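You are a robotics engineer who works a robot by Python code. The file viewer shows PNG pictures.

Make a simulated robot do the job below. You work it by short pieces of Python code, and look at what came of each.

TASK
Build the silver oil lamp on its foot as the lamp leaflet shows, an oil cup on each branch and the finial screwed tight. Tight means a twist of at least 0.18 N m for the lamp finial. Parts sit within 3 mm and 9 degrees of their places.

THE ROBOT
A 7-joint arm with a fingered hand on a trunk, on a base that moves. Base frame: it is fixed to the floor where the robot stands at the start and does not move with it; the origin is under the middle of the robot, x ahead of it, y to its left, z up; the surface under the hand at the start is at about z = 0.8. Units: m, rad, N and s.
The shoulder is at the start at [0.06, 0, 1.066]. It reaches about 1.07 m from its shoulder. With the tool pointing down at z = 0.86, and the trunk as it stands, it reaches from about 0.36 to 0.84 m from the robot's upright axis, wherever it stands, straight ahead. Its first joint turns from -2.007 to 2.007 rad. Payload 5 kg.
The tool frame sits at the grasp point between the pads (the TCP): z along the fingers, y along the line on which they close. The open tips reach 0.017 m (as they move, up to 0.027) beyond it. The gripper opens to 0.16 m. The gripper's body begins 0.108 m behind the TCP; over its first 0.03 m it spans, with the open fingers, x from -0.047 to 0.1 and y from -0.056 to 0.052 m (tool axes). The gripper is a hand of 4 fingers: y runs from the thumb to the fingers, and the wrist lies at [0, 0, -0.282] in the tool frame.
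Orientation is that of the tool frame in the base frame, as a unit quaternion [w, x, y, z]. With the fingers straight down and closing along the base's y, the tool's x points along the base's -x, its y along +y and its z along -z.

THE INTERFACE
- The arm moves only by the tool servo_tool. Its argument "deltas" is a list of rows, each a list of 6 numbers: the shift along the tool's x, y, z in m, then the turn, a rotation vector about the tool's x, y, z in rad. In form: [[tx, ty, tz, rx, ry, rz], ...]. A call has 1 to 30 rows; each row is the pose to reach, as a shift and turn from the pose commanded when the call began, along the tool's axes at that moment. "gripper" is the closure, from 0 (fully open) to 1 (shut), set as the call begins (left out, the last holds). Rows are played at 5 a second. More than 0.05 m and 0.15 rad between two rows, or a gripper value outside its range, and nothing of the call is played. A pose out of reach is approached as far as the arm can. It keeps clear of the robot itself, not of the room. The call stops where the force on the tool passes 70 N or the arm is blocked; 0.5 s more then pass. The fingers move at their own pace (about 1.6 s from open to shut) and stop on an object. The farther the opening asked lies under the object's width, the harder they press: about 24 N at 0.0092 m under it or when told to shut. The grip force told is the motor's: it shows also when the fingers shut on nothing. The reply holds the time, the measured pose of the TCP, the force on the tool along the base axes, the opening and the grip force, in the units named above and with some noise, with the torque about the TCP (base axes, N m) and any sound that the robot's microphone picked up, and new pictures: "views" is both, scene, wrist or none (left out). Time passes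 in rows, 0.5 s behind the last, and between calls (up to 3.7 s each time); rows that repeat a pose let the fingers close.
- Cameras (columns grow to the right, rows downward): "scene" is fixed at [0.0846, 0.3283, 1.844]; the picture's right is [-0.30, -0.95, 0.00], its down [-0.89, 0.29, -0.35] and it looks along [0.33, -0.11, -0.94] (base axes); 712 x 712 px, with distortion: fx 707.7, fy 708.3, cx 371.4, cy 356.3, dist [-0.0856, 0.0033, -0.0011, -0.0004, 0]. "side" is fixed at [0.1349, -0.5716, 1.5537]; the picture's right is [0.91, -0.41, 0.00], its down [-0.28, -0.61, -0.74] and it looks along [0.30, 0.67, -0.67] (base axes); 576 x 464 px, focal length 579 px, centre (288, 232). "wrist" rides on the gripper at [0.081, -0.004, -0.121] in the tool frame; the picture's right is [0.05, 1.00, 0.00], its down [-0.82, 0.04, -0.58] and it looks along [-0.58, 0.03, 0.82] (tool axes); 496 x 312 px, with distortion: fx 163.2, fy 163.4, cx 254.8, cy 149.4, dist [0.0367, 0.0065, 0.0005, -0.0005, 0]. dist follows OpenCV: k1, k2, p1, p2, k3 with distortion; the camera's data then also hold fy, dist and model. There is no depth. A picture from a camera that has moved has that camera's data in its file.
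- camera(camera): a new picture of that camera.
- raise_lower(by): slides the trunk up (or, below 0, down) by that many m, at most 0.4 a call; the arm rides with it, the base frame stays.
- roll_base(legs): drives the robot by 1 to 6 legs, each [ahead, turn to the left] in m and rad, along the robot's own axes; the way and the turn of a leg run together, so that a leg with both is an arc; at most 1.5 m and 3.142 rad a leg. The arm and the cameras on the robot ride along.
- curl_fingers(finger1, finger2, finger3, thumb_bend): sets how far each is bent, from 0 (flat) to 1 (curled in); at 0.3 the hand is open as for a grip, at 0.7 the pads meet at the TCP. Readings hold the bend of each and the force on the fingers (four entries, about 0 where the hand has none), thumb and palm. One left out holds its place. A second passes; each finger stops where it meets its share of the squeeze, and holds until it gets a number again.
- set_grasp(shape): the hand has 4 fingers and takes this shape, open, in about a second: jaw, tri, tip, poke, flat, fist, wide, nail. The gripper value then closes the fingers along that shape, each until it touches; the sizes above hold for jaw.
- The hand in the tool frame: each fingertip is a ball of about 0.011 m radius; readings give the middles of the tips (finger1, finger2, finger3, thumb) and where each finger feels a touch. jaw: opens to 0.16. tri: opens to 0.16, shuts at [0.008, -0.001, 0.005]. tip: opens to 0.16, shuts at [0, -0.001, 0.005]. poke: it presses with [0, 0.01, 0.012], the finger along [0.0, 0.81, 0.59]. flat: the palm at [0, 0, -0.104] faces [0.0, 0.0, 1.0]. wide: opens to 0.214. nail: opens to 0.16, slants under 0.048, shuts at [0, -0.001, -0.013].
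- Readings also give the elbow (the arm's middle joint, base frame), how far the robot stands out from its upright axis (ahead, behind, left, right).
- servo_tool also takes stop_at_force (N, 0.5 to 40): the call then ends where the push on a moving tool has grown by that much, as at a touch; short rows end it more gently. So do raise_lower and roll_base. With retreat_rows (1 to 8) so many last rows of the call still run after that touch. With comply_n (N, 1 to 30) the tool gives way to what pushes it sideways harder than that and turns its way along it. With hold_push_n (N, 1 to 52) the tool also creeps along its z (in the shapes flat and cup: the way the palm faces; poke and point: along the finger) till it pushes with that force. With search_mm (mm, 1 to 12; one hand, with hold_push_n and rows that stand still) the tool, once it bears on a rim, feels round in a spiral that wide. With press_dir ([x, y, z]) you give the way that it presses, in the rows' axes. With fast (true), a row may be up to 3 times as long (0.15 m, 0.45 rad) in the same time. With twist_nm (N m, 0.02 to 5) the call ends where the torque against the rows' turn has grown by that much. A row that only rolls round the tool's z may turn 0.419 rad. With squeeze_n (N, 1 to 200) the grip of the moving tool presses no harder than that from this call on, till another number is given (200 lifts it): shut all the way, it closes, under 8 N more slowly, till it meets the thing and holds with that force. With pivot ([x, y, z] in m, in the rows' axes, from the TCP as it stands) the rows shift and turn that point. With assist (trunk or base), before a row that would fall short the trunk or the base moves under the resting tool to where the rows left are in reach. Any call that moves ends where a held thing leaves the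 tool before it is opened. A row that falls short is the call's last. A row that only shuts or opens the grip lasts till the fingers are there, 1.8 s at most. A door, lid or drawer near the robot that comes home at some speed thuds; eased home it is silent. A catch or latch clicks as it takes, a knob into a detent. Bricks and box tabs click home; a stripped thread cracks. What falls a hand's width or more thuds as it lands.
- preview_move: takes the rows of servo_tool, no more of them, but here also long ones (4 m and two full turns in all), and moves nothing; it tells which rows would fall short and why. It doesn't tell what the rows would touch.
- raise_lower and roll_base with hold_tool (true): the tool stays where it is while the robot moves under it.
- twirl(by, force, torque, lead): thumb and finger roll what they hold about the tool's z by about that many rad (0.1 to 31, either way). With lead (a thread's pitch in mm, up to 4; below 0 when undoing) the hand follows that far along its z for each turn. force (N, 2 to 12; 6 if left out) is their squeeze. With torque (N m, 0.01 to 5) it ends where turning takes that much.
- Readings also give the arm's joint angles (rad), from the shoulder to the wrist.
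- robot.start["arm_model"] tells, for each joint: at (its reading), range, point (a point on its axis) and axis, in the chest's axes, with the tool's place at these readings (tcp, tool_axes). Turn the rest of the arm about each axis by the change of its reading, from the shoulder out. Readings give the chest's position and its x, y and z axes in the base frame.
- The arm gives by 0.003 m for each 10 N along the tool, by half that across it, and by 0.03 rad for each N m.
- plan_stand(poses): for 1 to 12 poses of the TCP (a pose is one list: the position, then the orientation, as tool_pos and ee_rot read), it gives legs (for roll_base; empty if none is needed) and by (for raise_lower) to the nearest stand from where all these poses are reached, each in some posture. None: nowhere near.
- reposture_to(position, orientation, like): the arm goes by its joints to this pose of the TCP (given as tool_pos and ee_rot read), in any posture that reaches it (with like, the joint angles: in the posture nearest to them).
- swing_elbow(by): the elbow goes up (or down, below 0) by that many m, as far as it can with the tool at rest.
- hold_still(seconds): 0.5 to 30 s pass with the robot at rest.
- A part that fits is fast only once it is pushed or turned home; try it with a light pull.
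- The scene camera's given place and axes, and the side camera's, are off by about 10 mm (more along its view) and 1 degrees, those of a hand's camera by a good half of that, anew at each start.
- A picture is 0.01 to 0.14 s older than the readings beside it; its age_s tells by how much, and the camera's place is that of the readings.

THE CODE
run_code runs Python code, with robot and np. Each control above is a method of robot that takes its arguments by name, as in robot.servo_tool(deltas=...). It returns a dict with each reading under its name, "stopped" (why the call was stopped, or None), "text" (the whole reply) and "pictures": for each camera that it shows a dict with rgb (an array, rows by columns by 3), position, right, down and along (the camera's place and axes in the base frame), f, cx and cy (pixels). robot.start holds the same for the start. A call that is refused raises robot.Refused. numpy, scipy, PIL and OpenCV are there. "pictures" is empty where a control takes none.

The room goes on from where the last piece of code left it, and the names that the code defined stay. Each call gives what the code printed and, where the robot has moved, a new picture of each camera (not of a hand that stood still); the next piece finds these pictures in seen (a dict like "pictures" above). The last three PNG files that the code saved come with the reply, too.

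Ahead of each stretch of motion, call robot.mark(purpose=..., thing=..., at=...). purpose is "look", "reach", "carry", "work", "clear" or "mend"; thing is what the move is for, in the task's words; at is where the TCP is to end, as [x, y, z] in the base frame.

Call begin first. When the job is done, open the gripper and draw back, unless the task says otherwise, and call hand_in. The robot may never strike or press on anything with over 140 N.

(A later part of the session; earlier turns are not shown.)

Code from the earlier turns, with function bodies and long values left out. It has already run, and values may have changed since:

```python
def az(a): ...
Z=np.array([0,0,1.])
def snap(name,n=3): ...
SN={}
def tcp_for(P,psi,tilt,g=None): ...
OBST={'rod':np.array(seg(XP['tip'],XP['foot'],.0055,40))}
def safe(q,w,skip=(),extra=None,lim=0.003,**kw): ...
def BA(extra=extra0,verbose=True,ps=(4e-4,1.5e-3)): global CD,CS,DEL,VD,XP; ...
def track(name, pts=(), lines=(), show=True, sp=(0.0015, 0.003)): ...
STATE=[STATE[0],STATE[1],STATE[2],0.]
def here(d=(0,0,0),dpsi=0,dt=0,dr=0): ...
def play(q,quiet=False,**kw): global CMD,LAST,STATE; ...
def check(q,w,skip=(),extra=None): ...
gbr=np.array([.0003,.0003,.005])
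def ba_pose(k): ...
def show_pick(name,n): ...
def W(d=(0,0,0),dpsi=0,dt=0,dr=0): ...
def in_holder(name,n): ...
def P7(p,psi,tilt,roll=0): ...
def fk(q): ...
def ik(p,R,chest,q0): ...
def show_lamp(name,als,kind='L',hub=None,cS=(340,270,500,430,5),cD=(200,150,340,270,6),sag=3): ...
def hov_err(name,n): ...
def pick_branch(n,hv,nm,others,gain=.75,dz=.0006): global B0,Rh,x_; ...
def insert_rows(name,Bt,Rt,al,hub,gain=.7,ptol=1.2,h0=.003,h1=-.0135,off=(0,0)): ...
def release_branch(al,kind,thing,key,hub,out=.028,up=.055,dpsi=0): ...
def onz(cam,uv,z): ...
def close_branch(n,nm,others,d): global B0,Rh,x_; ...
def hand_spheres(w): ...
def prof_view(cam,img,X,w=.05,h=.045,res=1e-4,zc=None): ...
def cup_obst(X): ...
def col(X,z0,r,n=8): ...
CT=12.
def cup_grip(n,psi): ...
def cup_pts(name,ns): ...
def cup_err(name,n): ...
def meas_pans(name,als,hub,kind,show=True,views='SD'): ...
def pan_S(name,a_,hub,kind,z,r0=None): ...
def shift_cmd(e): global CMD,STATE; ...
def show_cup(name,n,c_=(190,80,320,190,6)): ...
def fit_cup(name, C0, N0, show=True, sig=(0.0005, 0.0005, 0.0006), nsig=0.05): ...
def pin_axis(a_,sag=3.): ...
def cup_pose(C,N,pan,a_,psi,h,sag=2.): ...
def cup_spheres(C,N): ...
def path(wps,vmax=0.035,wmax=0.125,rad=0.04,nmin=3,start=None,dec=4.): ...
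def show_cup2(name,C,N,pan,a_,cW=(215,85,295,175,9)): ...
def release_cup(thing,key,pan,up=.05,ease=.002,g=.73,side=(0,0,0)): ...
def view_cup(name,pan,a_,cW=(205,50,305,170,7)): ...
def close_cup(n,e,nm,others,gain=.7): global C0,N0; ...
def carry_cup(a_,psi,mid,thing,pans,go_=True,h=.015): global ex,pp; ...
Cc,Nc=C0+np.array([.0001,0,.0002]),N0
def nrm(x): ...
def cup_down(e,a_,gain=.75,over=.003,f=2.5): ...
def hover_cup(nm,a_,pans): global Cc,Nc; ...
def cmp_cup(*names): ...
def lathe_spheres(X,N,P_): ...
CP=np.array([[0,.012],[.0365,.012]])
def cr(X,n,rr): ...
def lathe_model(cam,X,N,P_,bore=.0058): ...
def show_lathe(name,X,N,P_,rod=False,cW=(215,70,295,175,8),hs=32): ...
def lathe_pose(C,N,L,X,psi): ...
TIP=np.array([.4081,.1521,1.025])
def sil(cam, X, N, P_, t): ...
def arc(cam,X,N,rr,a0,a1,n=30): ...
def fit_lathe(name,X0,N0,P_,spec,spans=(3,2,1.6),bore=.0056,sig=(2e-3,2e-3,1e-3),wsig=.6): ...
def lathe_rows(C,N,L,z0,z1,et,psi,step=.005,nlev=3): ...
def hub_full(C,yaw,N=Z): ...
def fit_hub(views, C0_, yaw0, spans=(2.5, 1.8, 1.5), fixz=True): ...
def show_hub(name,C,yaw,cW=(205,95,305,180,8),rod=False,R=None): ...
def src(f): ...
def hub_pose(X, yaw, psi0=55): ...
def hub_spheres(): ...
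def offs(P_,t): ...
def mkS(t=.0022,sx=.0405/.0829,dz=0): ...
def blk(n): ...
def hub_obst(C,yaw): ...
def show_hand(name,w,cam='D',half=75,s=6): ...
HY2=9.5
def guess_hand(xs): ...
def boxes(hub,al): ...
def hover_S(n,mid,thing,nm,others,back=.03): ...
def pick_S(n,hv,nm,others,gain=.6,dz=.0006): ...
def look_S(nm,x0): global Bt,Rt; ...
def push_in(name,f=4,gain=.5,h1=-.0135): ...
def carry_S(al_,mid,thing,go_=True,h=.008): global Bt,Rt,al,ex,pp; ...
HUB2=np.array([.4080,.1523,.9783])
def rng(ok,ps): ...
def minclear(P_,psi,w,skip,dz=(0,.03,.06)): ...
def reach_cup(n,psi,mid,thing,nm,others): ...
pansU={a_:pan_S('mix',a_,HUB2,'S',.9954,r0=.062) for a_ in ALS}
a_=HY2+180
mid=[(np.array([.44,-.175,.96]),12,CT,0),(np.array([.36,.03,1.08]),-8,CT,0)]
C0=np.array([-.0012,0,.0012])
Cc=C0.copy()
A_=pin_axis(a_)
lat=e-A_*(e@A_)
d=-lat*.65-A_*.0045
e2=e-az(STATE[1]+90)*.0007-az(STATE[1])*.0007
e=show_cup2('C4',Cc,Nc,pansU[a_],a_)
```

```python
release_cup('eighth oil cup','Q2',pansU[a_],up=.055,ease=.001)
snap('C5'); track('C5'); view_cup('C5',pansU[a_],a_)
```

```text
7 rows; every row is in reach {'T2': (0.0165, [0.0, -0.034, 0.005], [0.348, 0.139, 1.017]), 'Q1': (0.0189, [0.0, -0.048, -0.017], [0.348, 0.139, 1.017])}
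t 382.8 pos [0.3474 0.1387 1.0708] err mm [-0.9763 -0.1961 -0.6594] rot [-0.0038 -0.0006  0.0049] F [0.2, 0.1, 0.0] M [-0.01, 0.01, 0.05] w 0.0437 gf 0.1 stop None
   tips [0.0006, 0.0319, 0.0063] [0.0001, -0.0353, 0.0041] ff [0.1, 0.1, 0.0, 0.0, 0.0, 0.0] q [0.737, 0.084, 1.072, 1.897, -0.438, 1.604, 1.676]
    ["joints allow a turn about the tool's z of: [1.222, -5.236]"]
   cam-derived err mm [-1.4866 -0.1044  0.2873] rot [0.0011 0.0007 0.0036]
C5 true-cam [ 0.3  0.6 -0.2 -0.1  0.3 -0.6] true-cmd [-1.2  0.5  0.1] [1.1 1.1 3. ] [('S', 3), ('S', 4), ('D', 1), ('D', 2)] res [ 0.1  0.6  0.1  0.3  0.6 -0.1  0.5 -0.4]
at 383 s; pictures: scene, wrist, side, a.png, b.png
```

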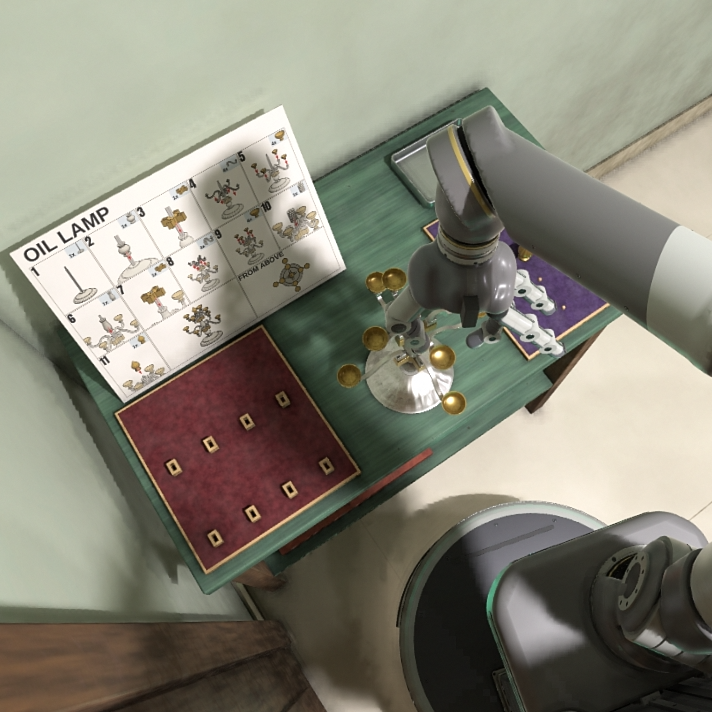

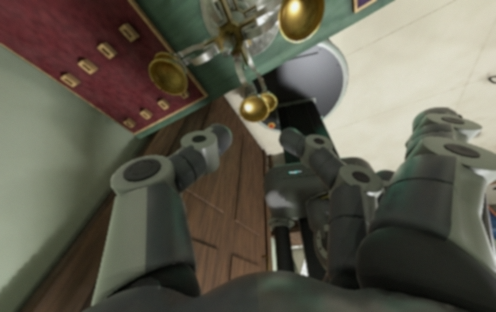

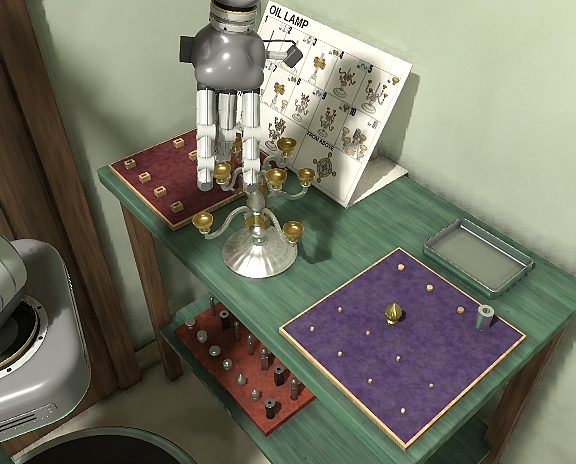

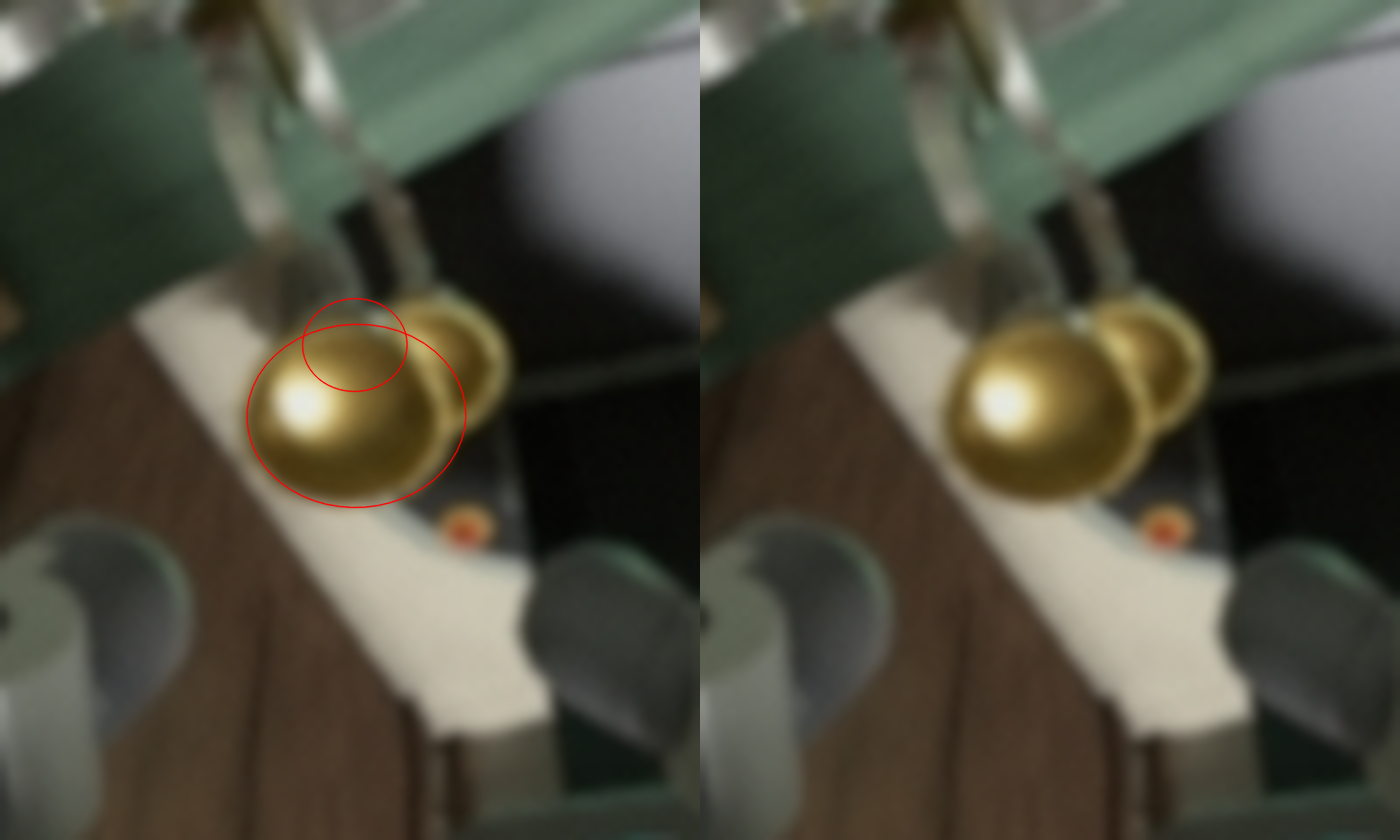

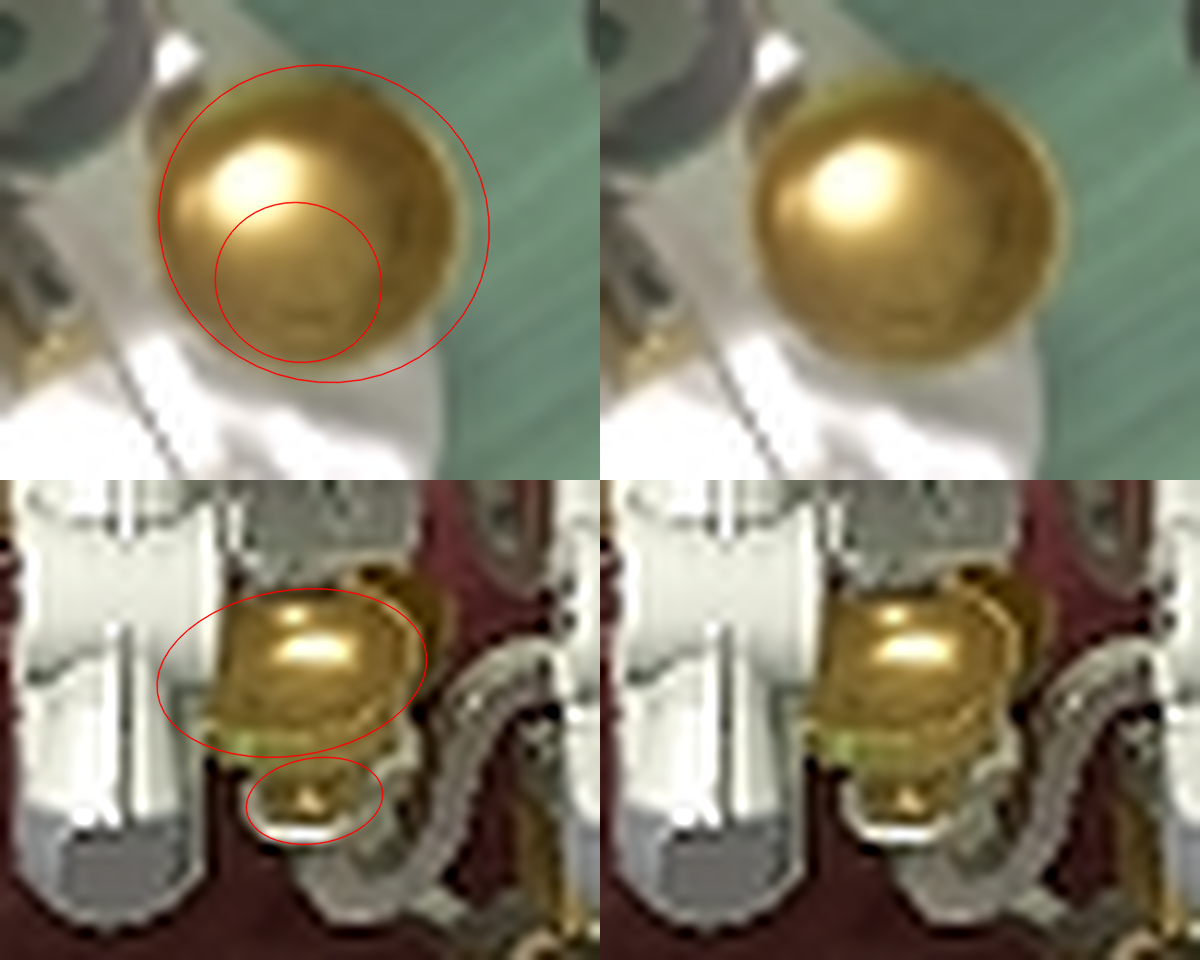

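```python
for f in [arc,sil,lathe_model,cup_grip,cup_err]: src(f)
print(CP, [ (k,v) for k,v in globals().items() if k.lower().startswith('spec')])
for dep in(.006,.008,.010):
    for psi in(50,55,60):
        P_=np.r_[TIP[:2],HUB2[2]+.0365-dep]
        print(dep,psi,[{k:x[0] for k,x in check([np.r_[tcp_for(P_,psi,CT,gbr),psi,CT,0]],w,skip=('rod',)).items()} for w in(.021,.034)])
```

```text
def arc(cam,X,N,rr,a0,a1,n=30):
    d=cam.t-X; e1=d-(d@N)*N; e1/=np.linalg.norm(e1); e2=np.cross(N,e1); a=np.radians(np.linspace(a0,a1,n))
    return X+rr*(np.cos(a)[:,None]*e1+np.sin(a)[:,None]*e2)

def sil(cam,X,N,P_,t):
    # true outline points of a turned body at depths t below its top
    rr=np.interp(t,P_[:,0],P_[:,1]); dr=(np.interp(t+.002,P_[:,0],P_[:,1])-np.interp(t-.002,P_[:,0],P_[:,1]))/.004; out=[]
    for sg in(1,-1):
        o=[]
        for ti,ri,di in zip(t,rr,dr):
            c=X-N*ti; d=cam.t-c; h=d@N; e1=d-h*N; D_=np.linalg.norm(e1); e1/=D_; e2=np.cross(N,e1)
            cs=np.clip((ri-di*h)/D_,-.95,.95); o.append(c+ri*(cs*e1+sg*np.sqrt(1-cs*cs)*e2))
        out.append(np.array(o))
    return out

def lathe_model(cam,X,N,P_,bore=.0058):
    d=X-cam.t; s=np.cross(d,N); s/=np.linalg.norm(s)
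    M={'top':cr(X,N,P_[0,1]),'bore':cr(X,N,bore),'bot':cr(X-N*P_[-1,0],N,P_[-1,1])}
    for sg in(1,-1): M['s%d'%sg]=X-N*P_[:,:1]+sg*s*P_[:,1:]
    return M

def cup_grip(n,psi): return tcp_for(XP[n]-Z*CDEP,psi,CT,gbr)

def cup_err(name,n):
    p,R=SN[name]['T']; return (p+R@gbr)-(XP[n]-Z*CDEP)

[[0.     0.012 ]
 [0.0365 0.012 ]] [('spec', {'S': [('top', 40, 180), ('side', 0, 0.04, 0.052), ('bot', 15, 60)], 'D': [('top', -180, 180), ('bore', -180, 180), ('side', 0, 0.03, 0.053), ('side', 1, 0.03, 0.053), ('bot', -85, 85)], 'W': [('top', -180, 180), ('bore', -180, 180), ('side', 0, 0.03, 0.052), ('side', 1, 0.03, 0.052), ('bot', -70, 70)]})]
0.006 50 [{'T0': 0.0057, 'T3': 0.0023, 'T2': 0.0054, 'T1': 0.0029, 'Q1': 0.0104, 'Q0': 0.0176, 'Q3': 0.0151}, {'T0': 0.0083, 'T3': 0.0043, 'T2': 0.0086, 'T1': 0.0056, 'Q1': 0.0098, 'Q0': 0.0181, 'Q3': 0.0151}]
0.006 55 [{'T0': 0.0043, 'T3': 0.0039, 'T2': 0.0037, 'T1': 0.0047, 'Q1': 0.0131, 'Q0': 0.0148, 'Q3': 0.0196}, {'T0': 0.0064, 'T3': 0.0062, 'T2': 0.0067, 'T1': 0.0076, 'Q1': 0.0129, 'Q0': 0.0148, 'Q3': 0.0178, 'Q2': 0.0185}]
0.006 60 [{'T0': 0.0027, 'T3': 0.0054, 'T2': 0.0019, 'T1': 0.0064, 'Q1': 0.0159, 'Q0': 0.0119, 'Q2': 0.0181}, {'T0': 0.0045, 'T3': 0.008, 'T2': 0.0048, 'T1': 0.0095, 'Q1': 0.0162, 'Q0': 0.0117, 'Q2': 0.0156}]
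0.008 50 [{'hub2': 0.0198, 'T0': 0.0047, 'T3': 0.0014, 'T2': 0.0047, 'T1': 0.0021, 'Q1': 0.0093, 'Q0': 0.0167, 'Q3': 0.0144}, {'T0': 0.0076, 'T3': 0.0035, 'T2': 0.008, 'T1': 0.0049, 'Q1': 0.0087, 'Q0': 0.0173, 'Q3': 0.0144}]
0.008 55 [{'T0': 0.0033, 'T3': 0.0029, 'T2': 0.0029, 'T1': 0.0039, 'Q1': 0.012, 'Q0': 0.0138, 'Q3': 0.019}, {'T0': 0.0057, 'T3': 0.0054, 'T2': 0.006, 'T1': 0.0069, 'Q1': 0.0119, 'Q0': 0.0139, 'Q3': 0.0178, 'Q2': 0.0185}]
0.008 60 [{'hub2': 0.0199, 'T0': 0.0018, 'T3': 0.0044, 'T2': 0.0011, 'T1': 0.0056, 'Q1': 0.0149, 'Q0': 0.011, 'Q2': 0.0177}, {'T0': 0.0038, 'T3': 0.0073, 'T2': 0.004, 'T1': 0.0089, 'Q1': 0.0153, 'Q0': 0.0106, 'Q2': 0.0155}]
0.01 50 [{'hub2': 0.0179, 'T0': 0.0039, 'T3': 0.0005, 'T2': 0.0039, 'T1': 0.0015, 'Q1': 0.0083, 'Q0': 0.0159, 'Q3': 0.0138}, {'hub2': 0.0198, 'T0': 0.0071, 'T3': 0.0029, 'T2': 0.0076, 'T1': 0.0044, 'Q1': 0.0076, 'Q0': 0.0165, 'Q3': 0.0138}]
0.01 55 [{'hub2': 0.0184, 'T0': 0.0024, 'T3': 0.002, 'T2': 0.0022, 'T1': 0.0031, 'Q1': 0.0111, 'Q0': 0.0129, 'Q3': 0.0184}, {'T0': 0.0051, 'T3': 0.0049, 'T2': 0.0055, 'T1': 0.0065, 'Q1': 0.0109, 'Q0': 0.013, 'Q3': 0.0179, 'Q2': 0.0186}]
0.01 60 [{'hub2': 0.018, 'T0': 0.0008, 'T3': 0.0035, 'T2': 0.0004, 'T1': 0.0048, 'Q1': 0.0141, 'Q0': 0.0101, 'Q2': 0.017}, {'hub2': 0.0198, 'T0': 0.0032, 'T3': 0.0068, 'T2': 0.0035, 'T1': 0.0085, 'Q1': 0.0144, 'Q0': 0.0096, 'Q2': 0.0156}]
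at 383 s; pictures: none, as the robot has not moved
```

```python
CY=XP['cyl'].copy(); gp=tcp_for(CY-Z*.007,55,CT,gbr)
robot.mark(purpose='reach',thing='cylinder spacer',at=list(map(float,gp)))
q=path([(np.array([.42,.06,1.095]),5,CT,0),(np.array([.63,-.135,.99]),50,CT,0),(gp+Z*.06,55,CT,0),(gp,55,CT,0)],vmax=.04,wmax=.135,rad=.05,dec=5)
r=safe(q,.043,lim=.003)
snap('D0'); track('D0')
specC={'S':[('top',-180,180)],'D':[('top',-180,180),('bore',-180,180),('bot',-80,80)],'W':[('top',-180,180),('bore',-180,180),('side',0,.018,.034),('side',1,.018,.034),('bot',-70,70)]}
Xc,Nc_=fit_lathe('D0',CY,Z,CP,specC); show_lathe('D0',CY,Z,CP)
p,R=SN['D0']['T']; e=p+R@gbr-(CY-Z*.007); print(np.round(e*1e3,2))
```

```text
19 rows; every row is in reach {'cyl': (0.0084, [0.0, 0.032, 0.005], [0.664, -0.166, 0.847])}
t 387.0 pos [ 0.6628 -0.1666  0.8458] err mm [-0.8346 -0.5465 -0.1738] rot [-0.0019  0.0042 -0.0023] F [0.4, -1.1, -0.1] M [0.0, 0.02, -0.03] w 0.0431 gf 0.0 stop None
   tips [0.0006, 0.0319, 0.0063] [0.0001, -0.0353, 0.0041] ff [0.0, 0.0, 0.0, 0.1, 0.0, 0.1] q [0.478, 1.143, 0.761, 0.932, -1.398, 1.724, 0.251]
    ["joints allow a turn about the tool's z of: [2.793, -3.142]"]
   cam-derived err mm [-2.5896 -0.4332 -0.225 ] rot [ 0.0009  0.0084 -0.0016]
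D0 true-cam [ 0.8  0.4 -0.6 -1.1  0.2  0.9] true-cmd [-1.7 -0.1 -0.8] [-0.2  8.7 -0.8] [('S', 4), ('S', 5), ('D', 3), ('D', 4)] res [-0.1 -0.4  0.2 -2.7 -0.9  0.8 -0.5  0.1]
top [ 0.6639 -0.1675  0.8487] axis deg [0.73 0.66] bottom [ 0.6634 -0.1679  0.8122] bias [-0.45  0.04 -0.06 -0.21 -0.77] cost 46.8
[-1.79 -0.07 -0.81]
at 387 s; pictures: scene, wrist, side, a.png, b.png
```

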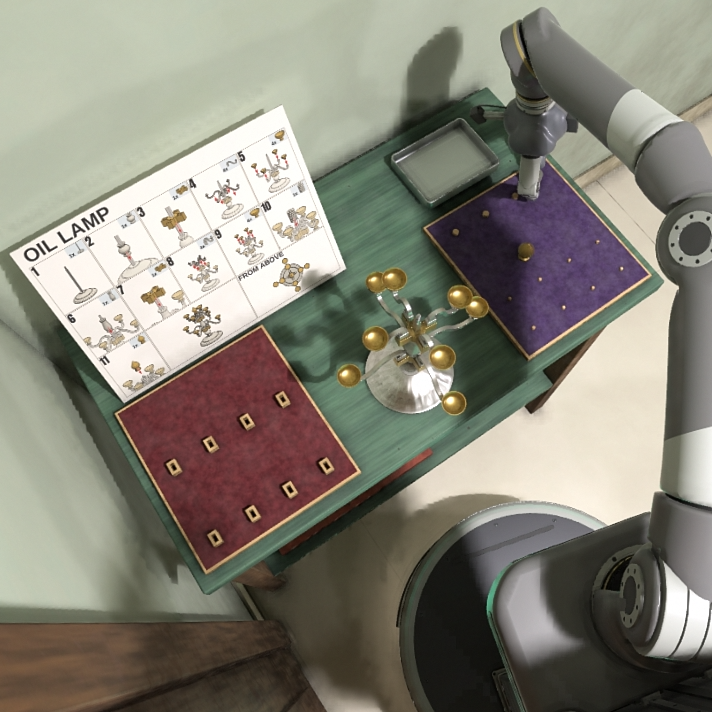

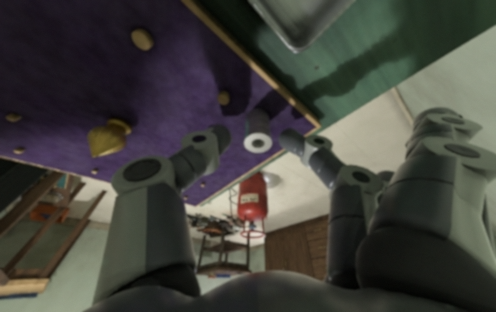

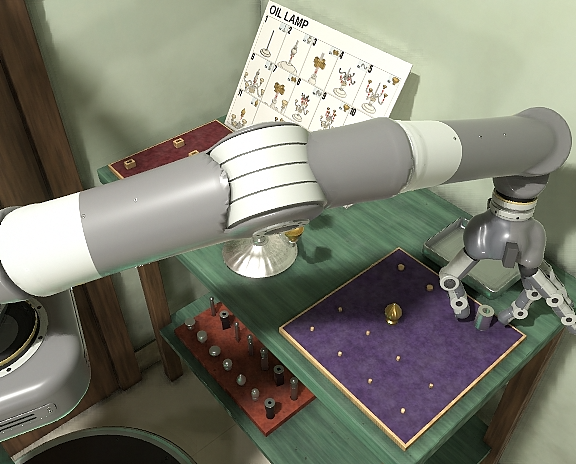

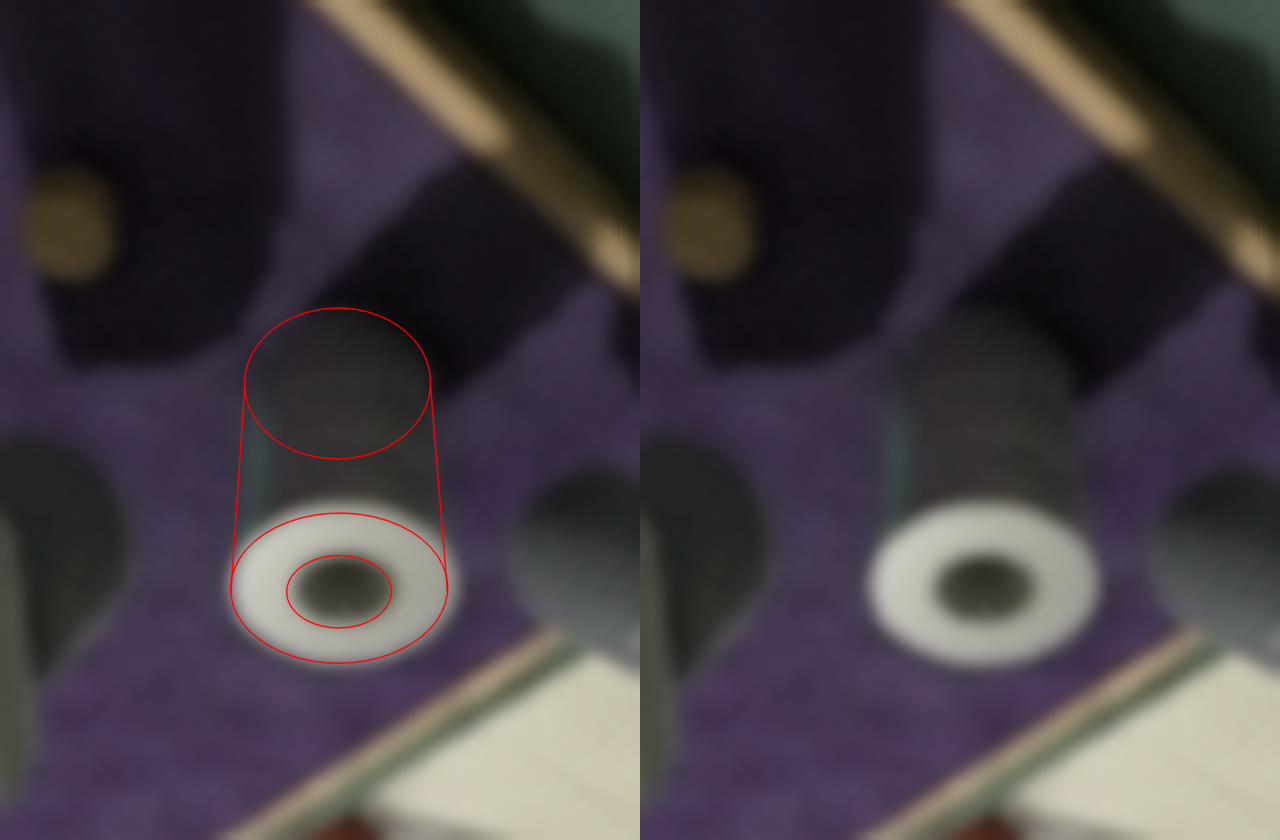

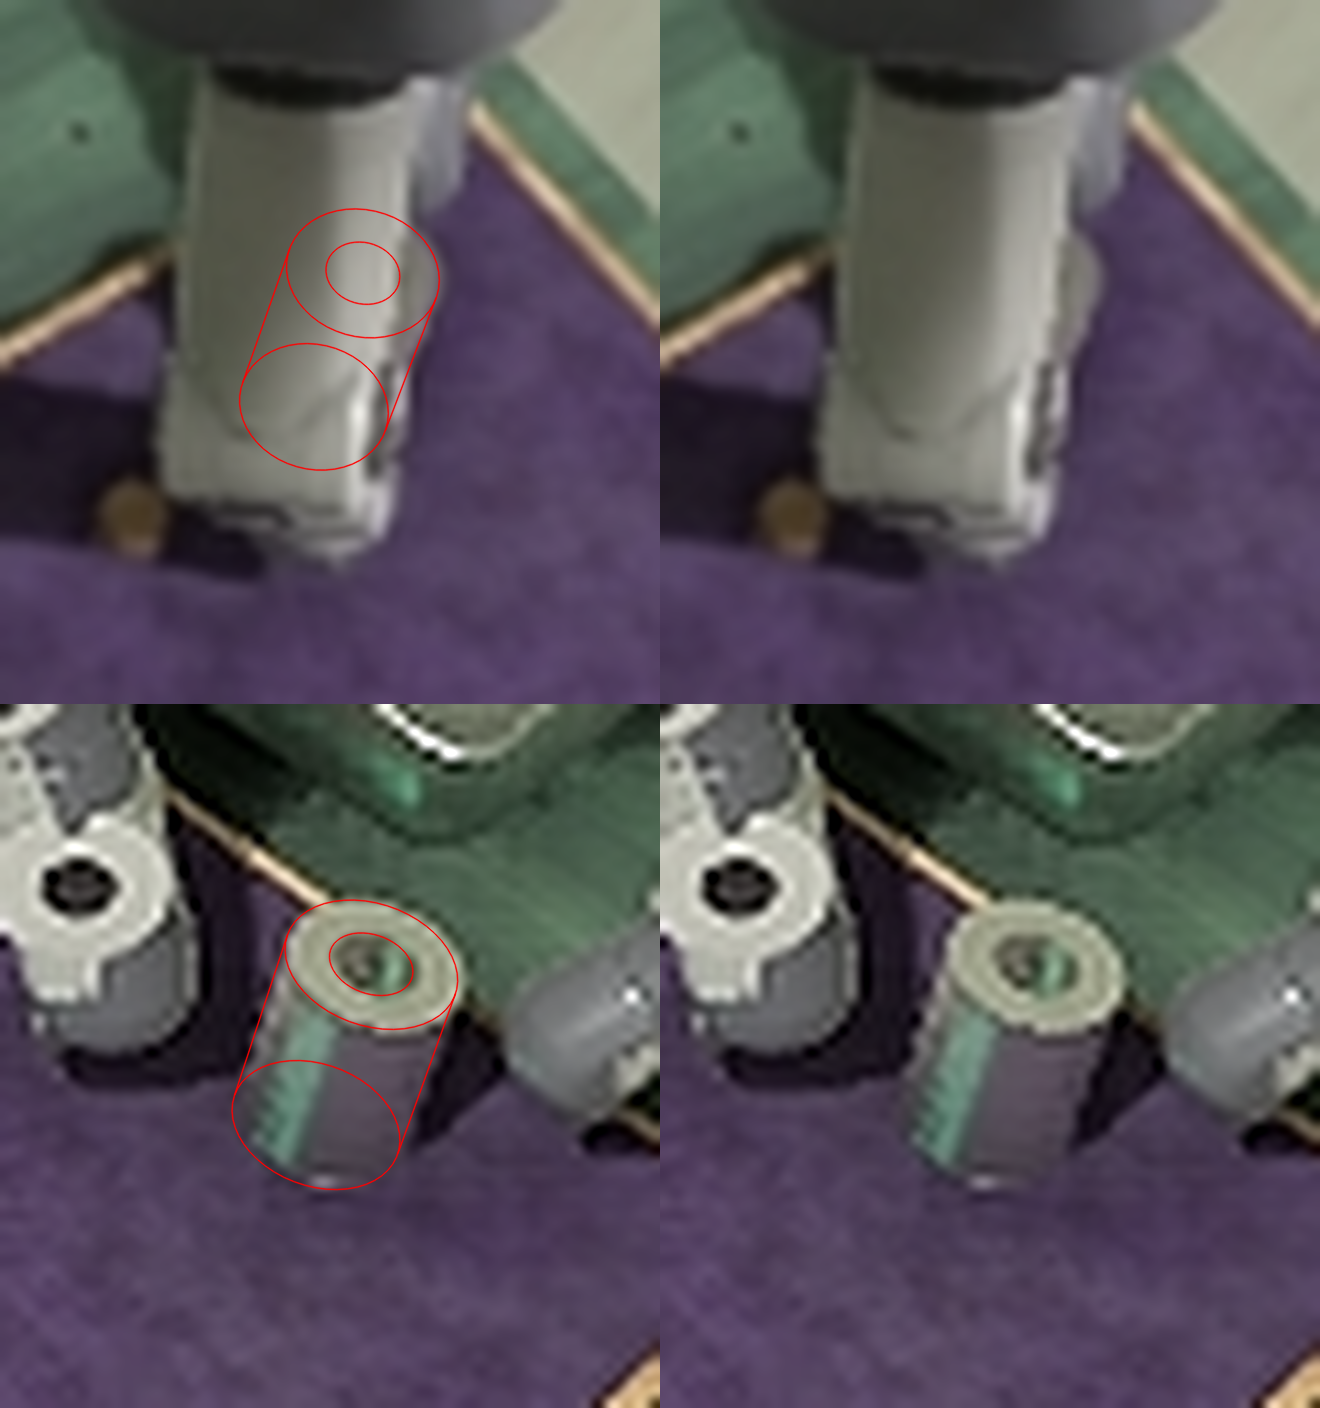

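```python
r=play([here((.0016,.0001,.0005))]*6,gripper=1,squeeze_n=15)
snap('D1'); track('D1')
specC={'S':[('top',60,110)],'D':[('top',-180,180),('bore',-180,180),('bot',-80,80)],'W':[('top',-180,180),('bore',-180,180),('side',0,.022,.034),('side',1,.022,.034),('bot',-70,70)]}
Xc,Nc_=fit_lathe('D1',CY,Z,CP,specC); show_lathe('D1',Xc,Nc_,CP)
p,R=SN['D1']['T']; print(R.T@(Xc-p),R.T@(CY-p),R.T@Nc_,R.T@Z)
```

```text
t 388.6 pos [ 0.6642 -0.1658  0.845 ] err mm [-1.0346  0.1535 -1.4738] rot [-0.0035  0.0078 -0.0007] F [-0.2, 0.0, 0.3] M [-0.01, 0.01, 0.0] w 0.0188 gf 14.6 stop None
   tips [0.0, 0.0198, 0.0062] [0.001, -0.0203, 0.0038] ff [0.1, 12.5, 0.0, 0.0, 12.6, 0.0] q [0.471, 1.15, 0.757, 0.915, -1.398, 1.731, 0.243]
    ['mean force: [-0.01, -0.02, 0.08]', 'touch: [-, [-0.0001, 0.0119, 0.0055], -, [0.0002, -0.01, 0.0038]]', "joints allow a turn about the tool's z of: [2.793, -3.142]"]
   cam-derived err mm [-2.3019 -1.1904 -0.7123] rot [ 0.0012  0.0074 -0.0018]
D1 true-cam [ 1.4  1.5 -0.5 -1.2  0.9  0.6] true-cmd [-0.9  0.3 -1.2] [ 0.   8.3 -1.2] [('S', 4), ('S', 5), ('D', 3), ('D', 4)] res [-0.2  0.1  0.5 -2.3 -0.8  0.1 -0.3  0.6]
top [ 0.6652 -0.1674  0.8481] axis deg [1.66 0.78] bottom [ 0.6641 -0.1678  0.8116] bias [ 0.47 -0.04 -0.09 -0.03  0.04] cost 49.0
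[-0.0015  0.0017 -0.0026] [-0.002  -0.0001 -0.0024] [-0.1853  0.009  -0.9826] [-0.2125 -0.0068 -0.9771]
at 389 s; pictures: scene, wrist, side, a.png, b.png
```

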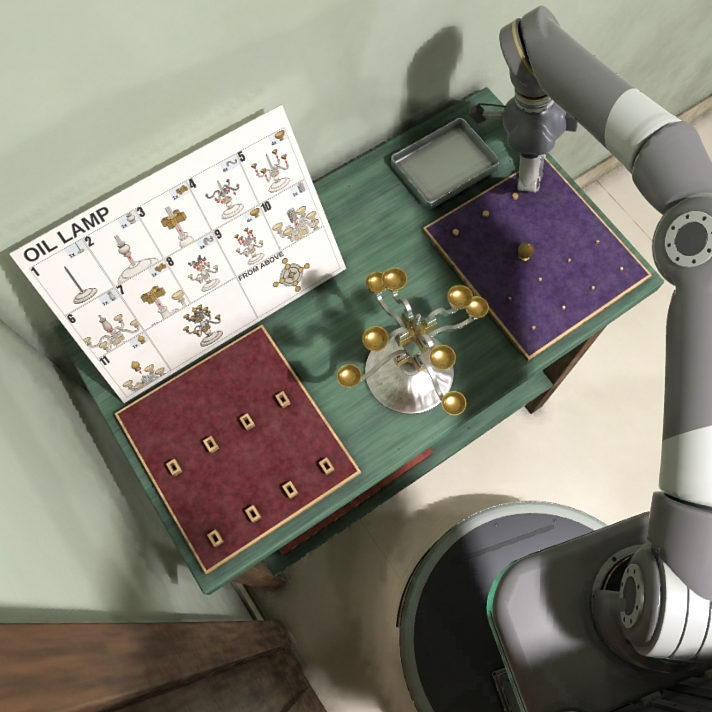

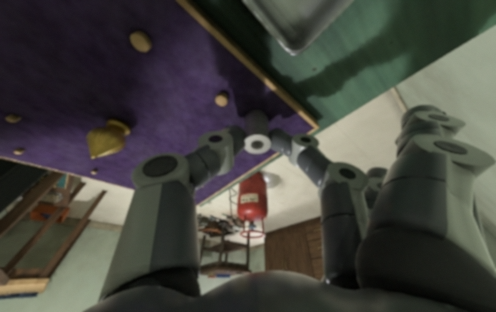

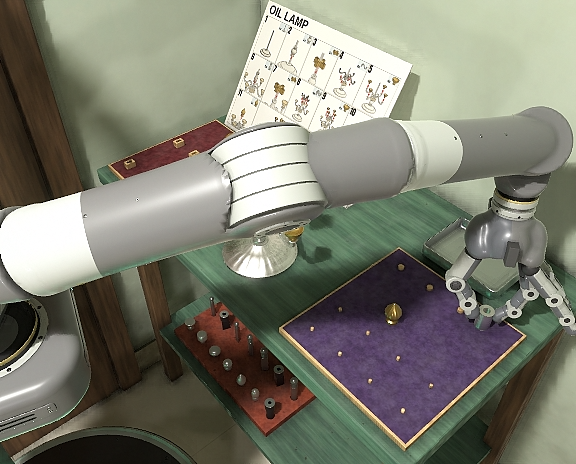

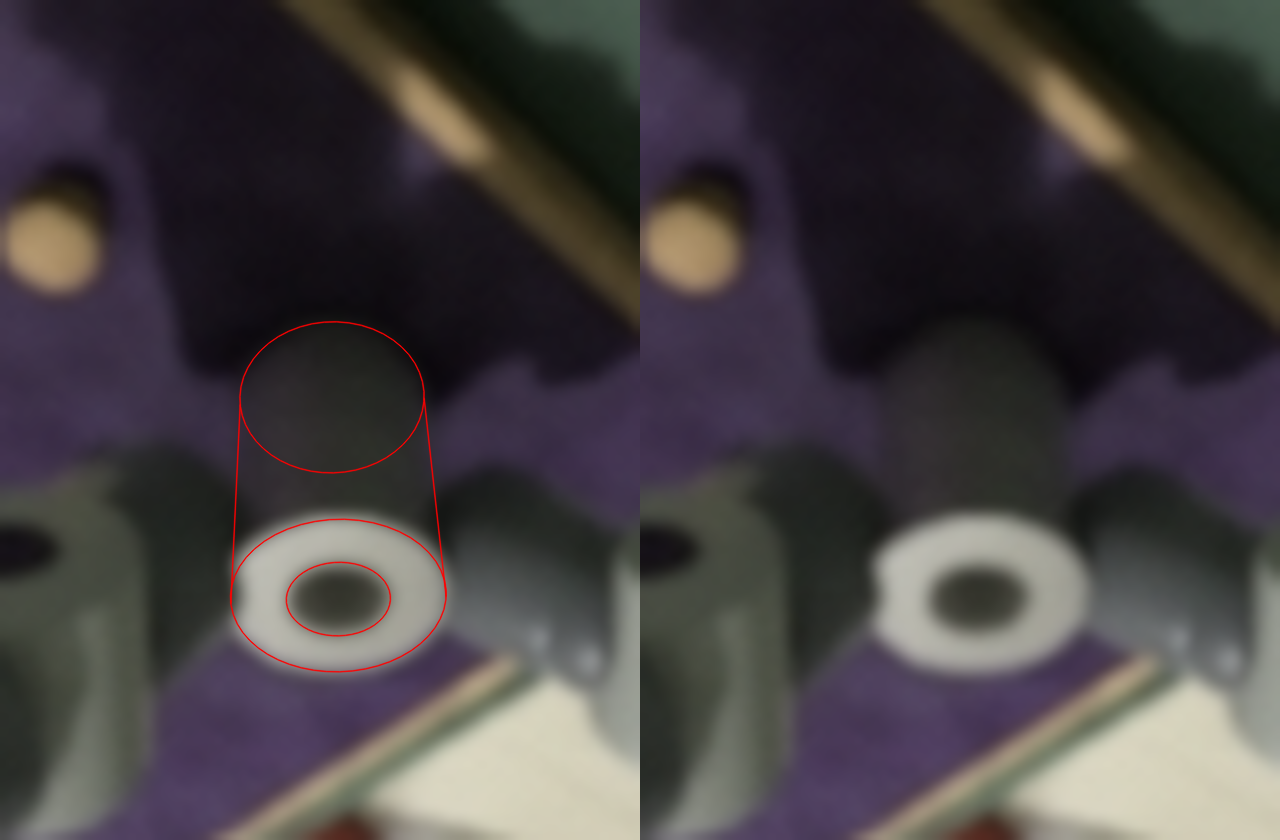

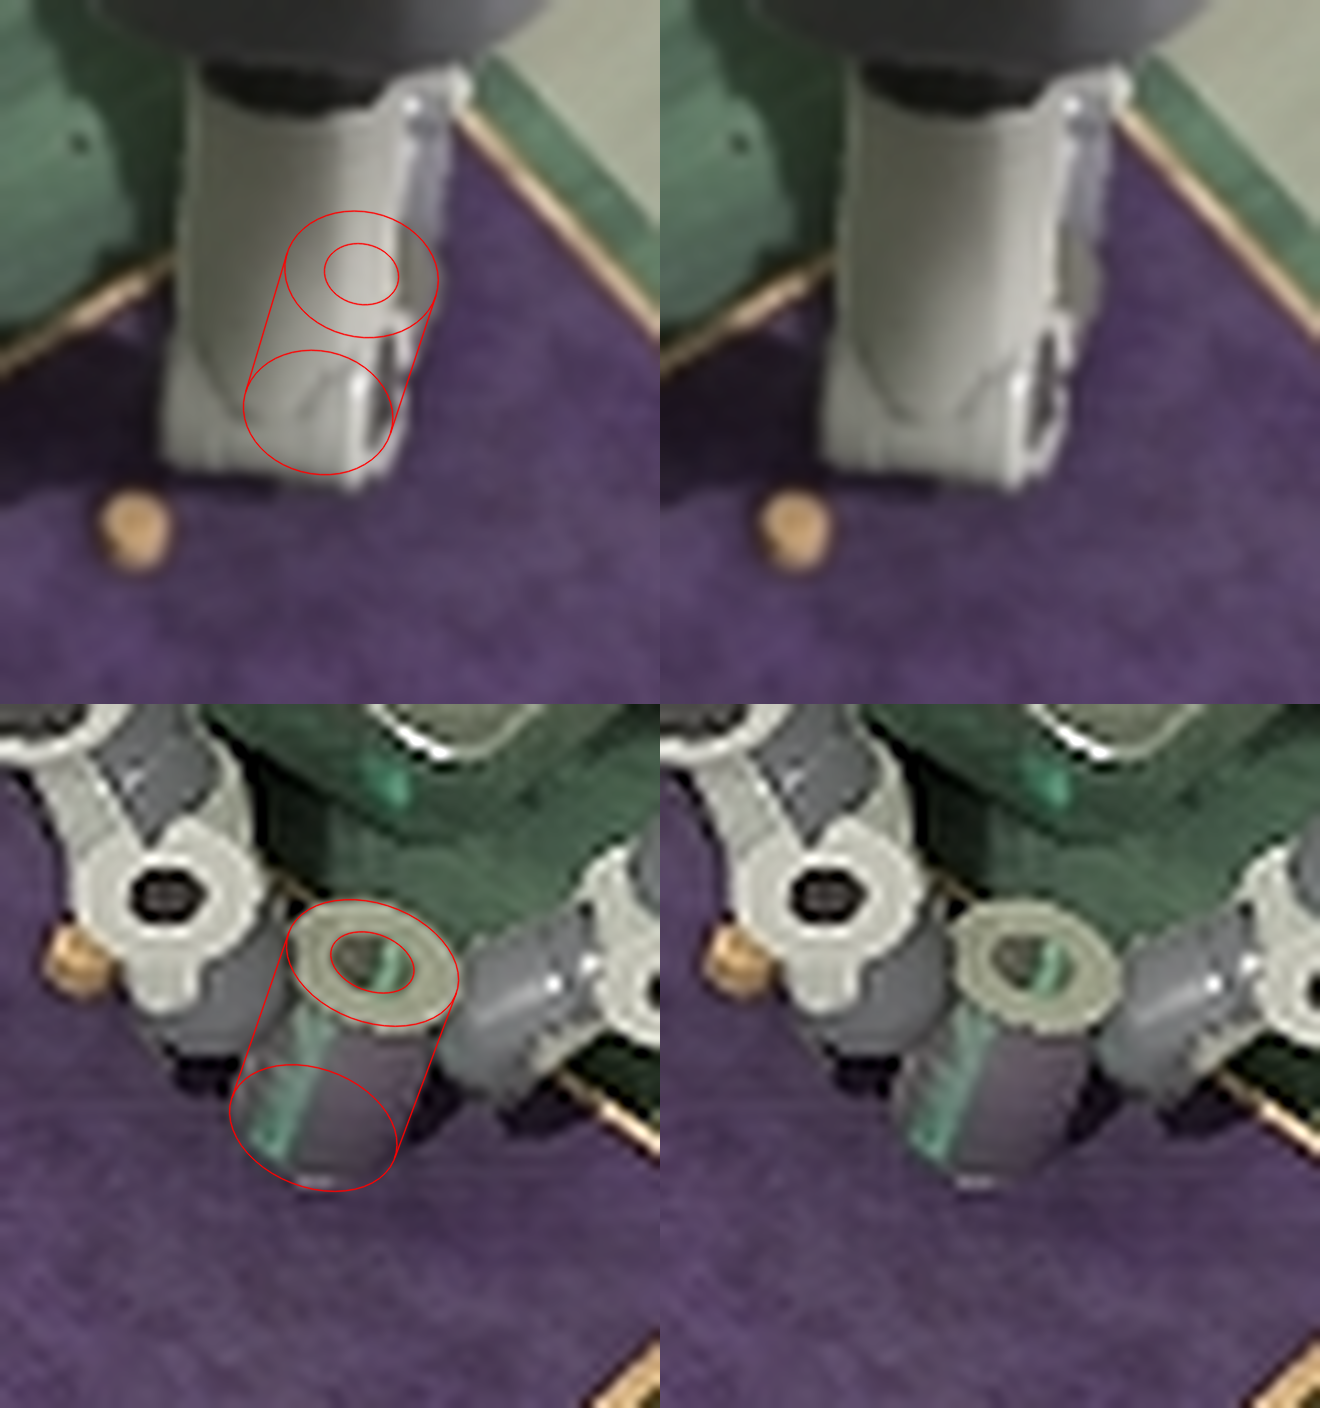

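```python
Cl=np.array([-.0015,.0014,-.0026]); Nl=np.array([-.203,.035,-.978]); Nl/=np.linalg.norm(Nl); LC=.0365
OBST.pop('cyl',None); ex=lathe_spheres(Cl,Nl,CP)
pp=lathe_pose(Cl,Nl,LC,np.r_[TIP[:2],1.033],55); p0=STATE[0].copy(); st=(p0+Z*.018,*STATE[1:])
q=np.vstack([[here(Z*.004),here(Z*.010),here(Z*.018)],path([(p0+np.array([-.02,.02,.13]),55,CT,0),(pp[0]+np.array([.04,-.06,.04]),*pp[1:]),(pp[0]+Z*.022,*pp[1:]),pp],vmax=.04,rad=.06,start=st)])
robot.mark(purpose='carry',thing='cylinder spacer',at=list(map(float,pp[0]-Z*.055)))
r=safe(q,.021,extra=ex,lim=.002)
snap('D2'); track('D2'); p,R=SN['D2']['T']
specC={'S':[('top',60,110)],'D':[('top',-180,180),('bore',-180,180),('side',0,.022,.034),('side',1,.022,.034),('bot',-80,80)],'W':[('top',-180,180),('bore',-180,180),('side',0,.022,.034),('side',1,.022,.034),('bot',-70,70)]}
Xc,Nc_=fit_lathe('D2',p+R@Cl,R@Nl,CP,specC,sig=(1e-3,1e-3,.7e-3)); show_lathe('D2',Xc,Nc_,CP,rod=True)
print(R.T@(Xc-p),R.T@Nc_,'bottom-rod',np.round((Xc-Nc_*LC-np.r_[TIP[:2],1.025])*1e3,2))
```

```text
20 rows; every row is in reach {'rod': (0.007, [0.011, 0.007, 0.029], [0.408, 0.154, 1.067])}
t 392.9 pos [0.4077 0.1546 1.0667] err mm [0.125  0.9845 0.0979] rot [0.0026 0.0024 0.0021] F [0.6, 0.8, -0.4] M [0.01, 0.04, 0.01] w 0.0181 gf 15.4 stop None
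   tips [0.0, 0.0198, 0.0062] [0.0001, -0.0191, 0.0044] ff [0.0, 13.3, 0.0, 0.1, 13.3, 0.0] q [0.489, 0.403, 1.159, 1.709, -1.014, 1.784, 0.822]
    ['touch: [-, [0.0002, 0.0125, 0.0058], -, [0.0005, -0.0104, 0.004]]', "joints allow a turn about the tool's z of: [2.269, -3.84]"]
   cam-derived err mm [-0.2627  0.2611  0.1817] rot [0.0007 0.0055 0.0015]
D2 true-cam [-0.4  0.9 -0.5 -0.5 -0.4  0. ] true-cmd [-0.7  1.2 -0.3] [0.2 5.1 1.6] [('S', 4)] res [ 0.1 -0.1]
top [0.4085 0.1532 1.0696] axis deg [-0.01 -0.23] bottom [0.4085 0.1534 1.0331] bias [ 0.1  -0.12 -0.18 -0.01 -0.07] cost 49.7
[-0.001   0.0023 -0.003 ] [-0.2092  0.0329 -0.9773] bottom-rod [0.37 1.28 8.05]
at 393 s; pictures: scene, wrist, side, a.png, b.png
```

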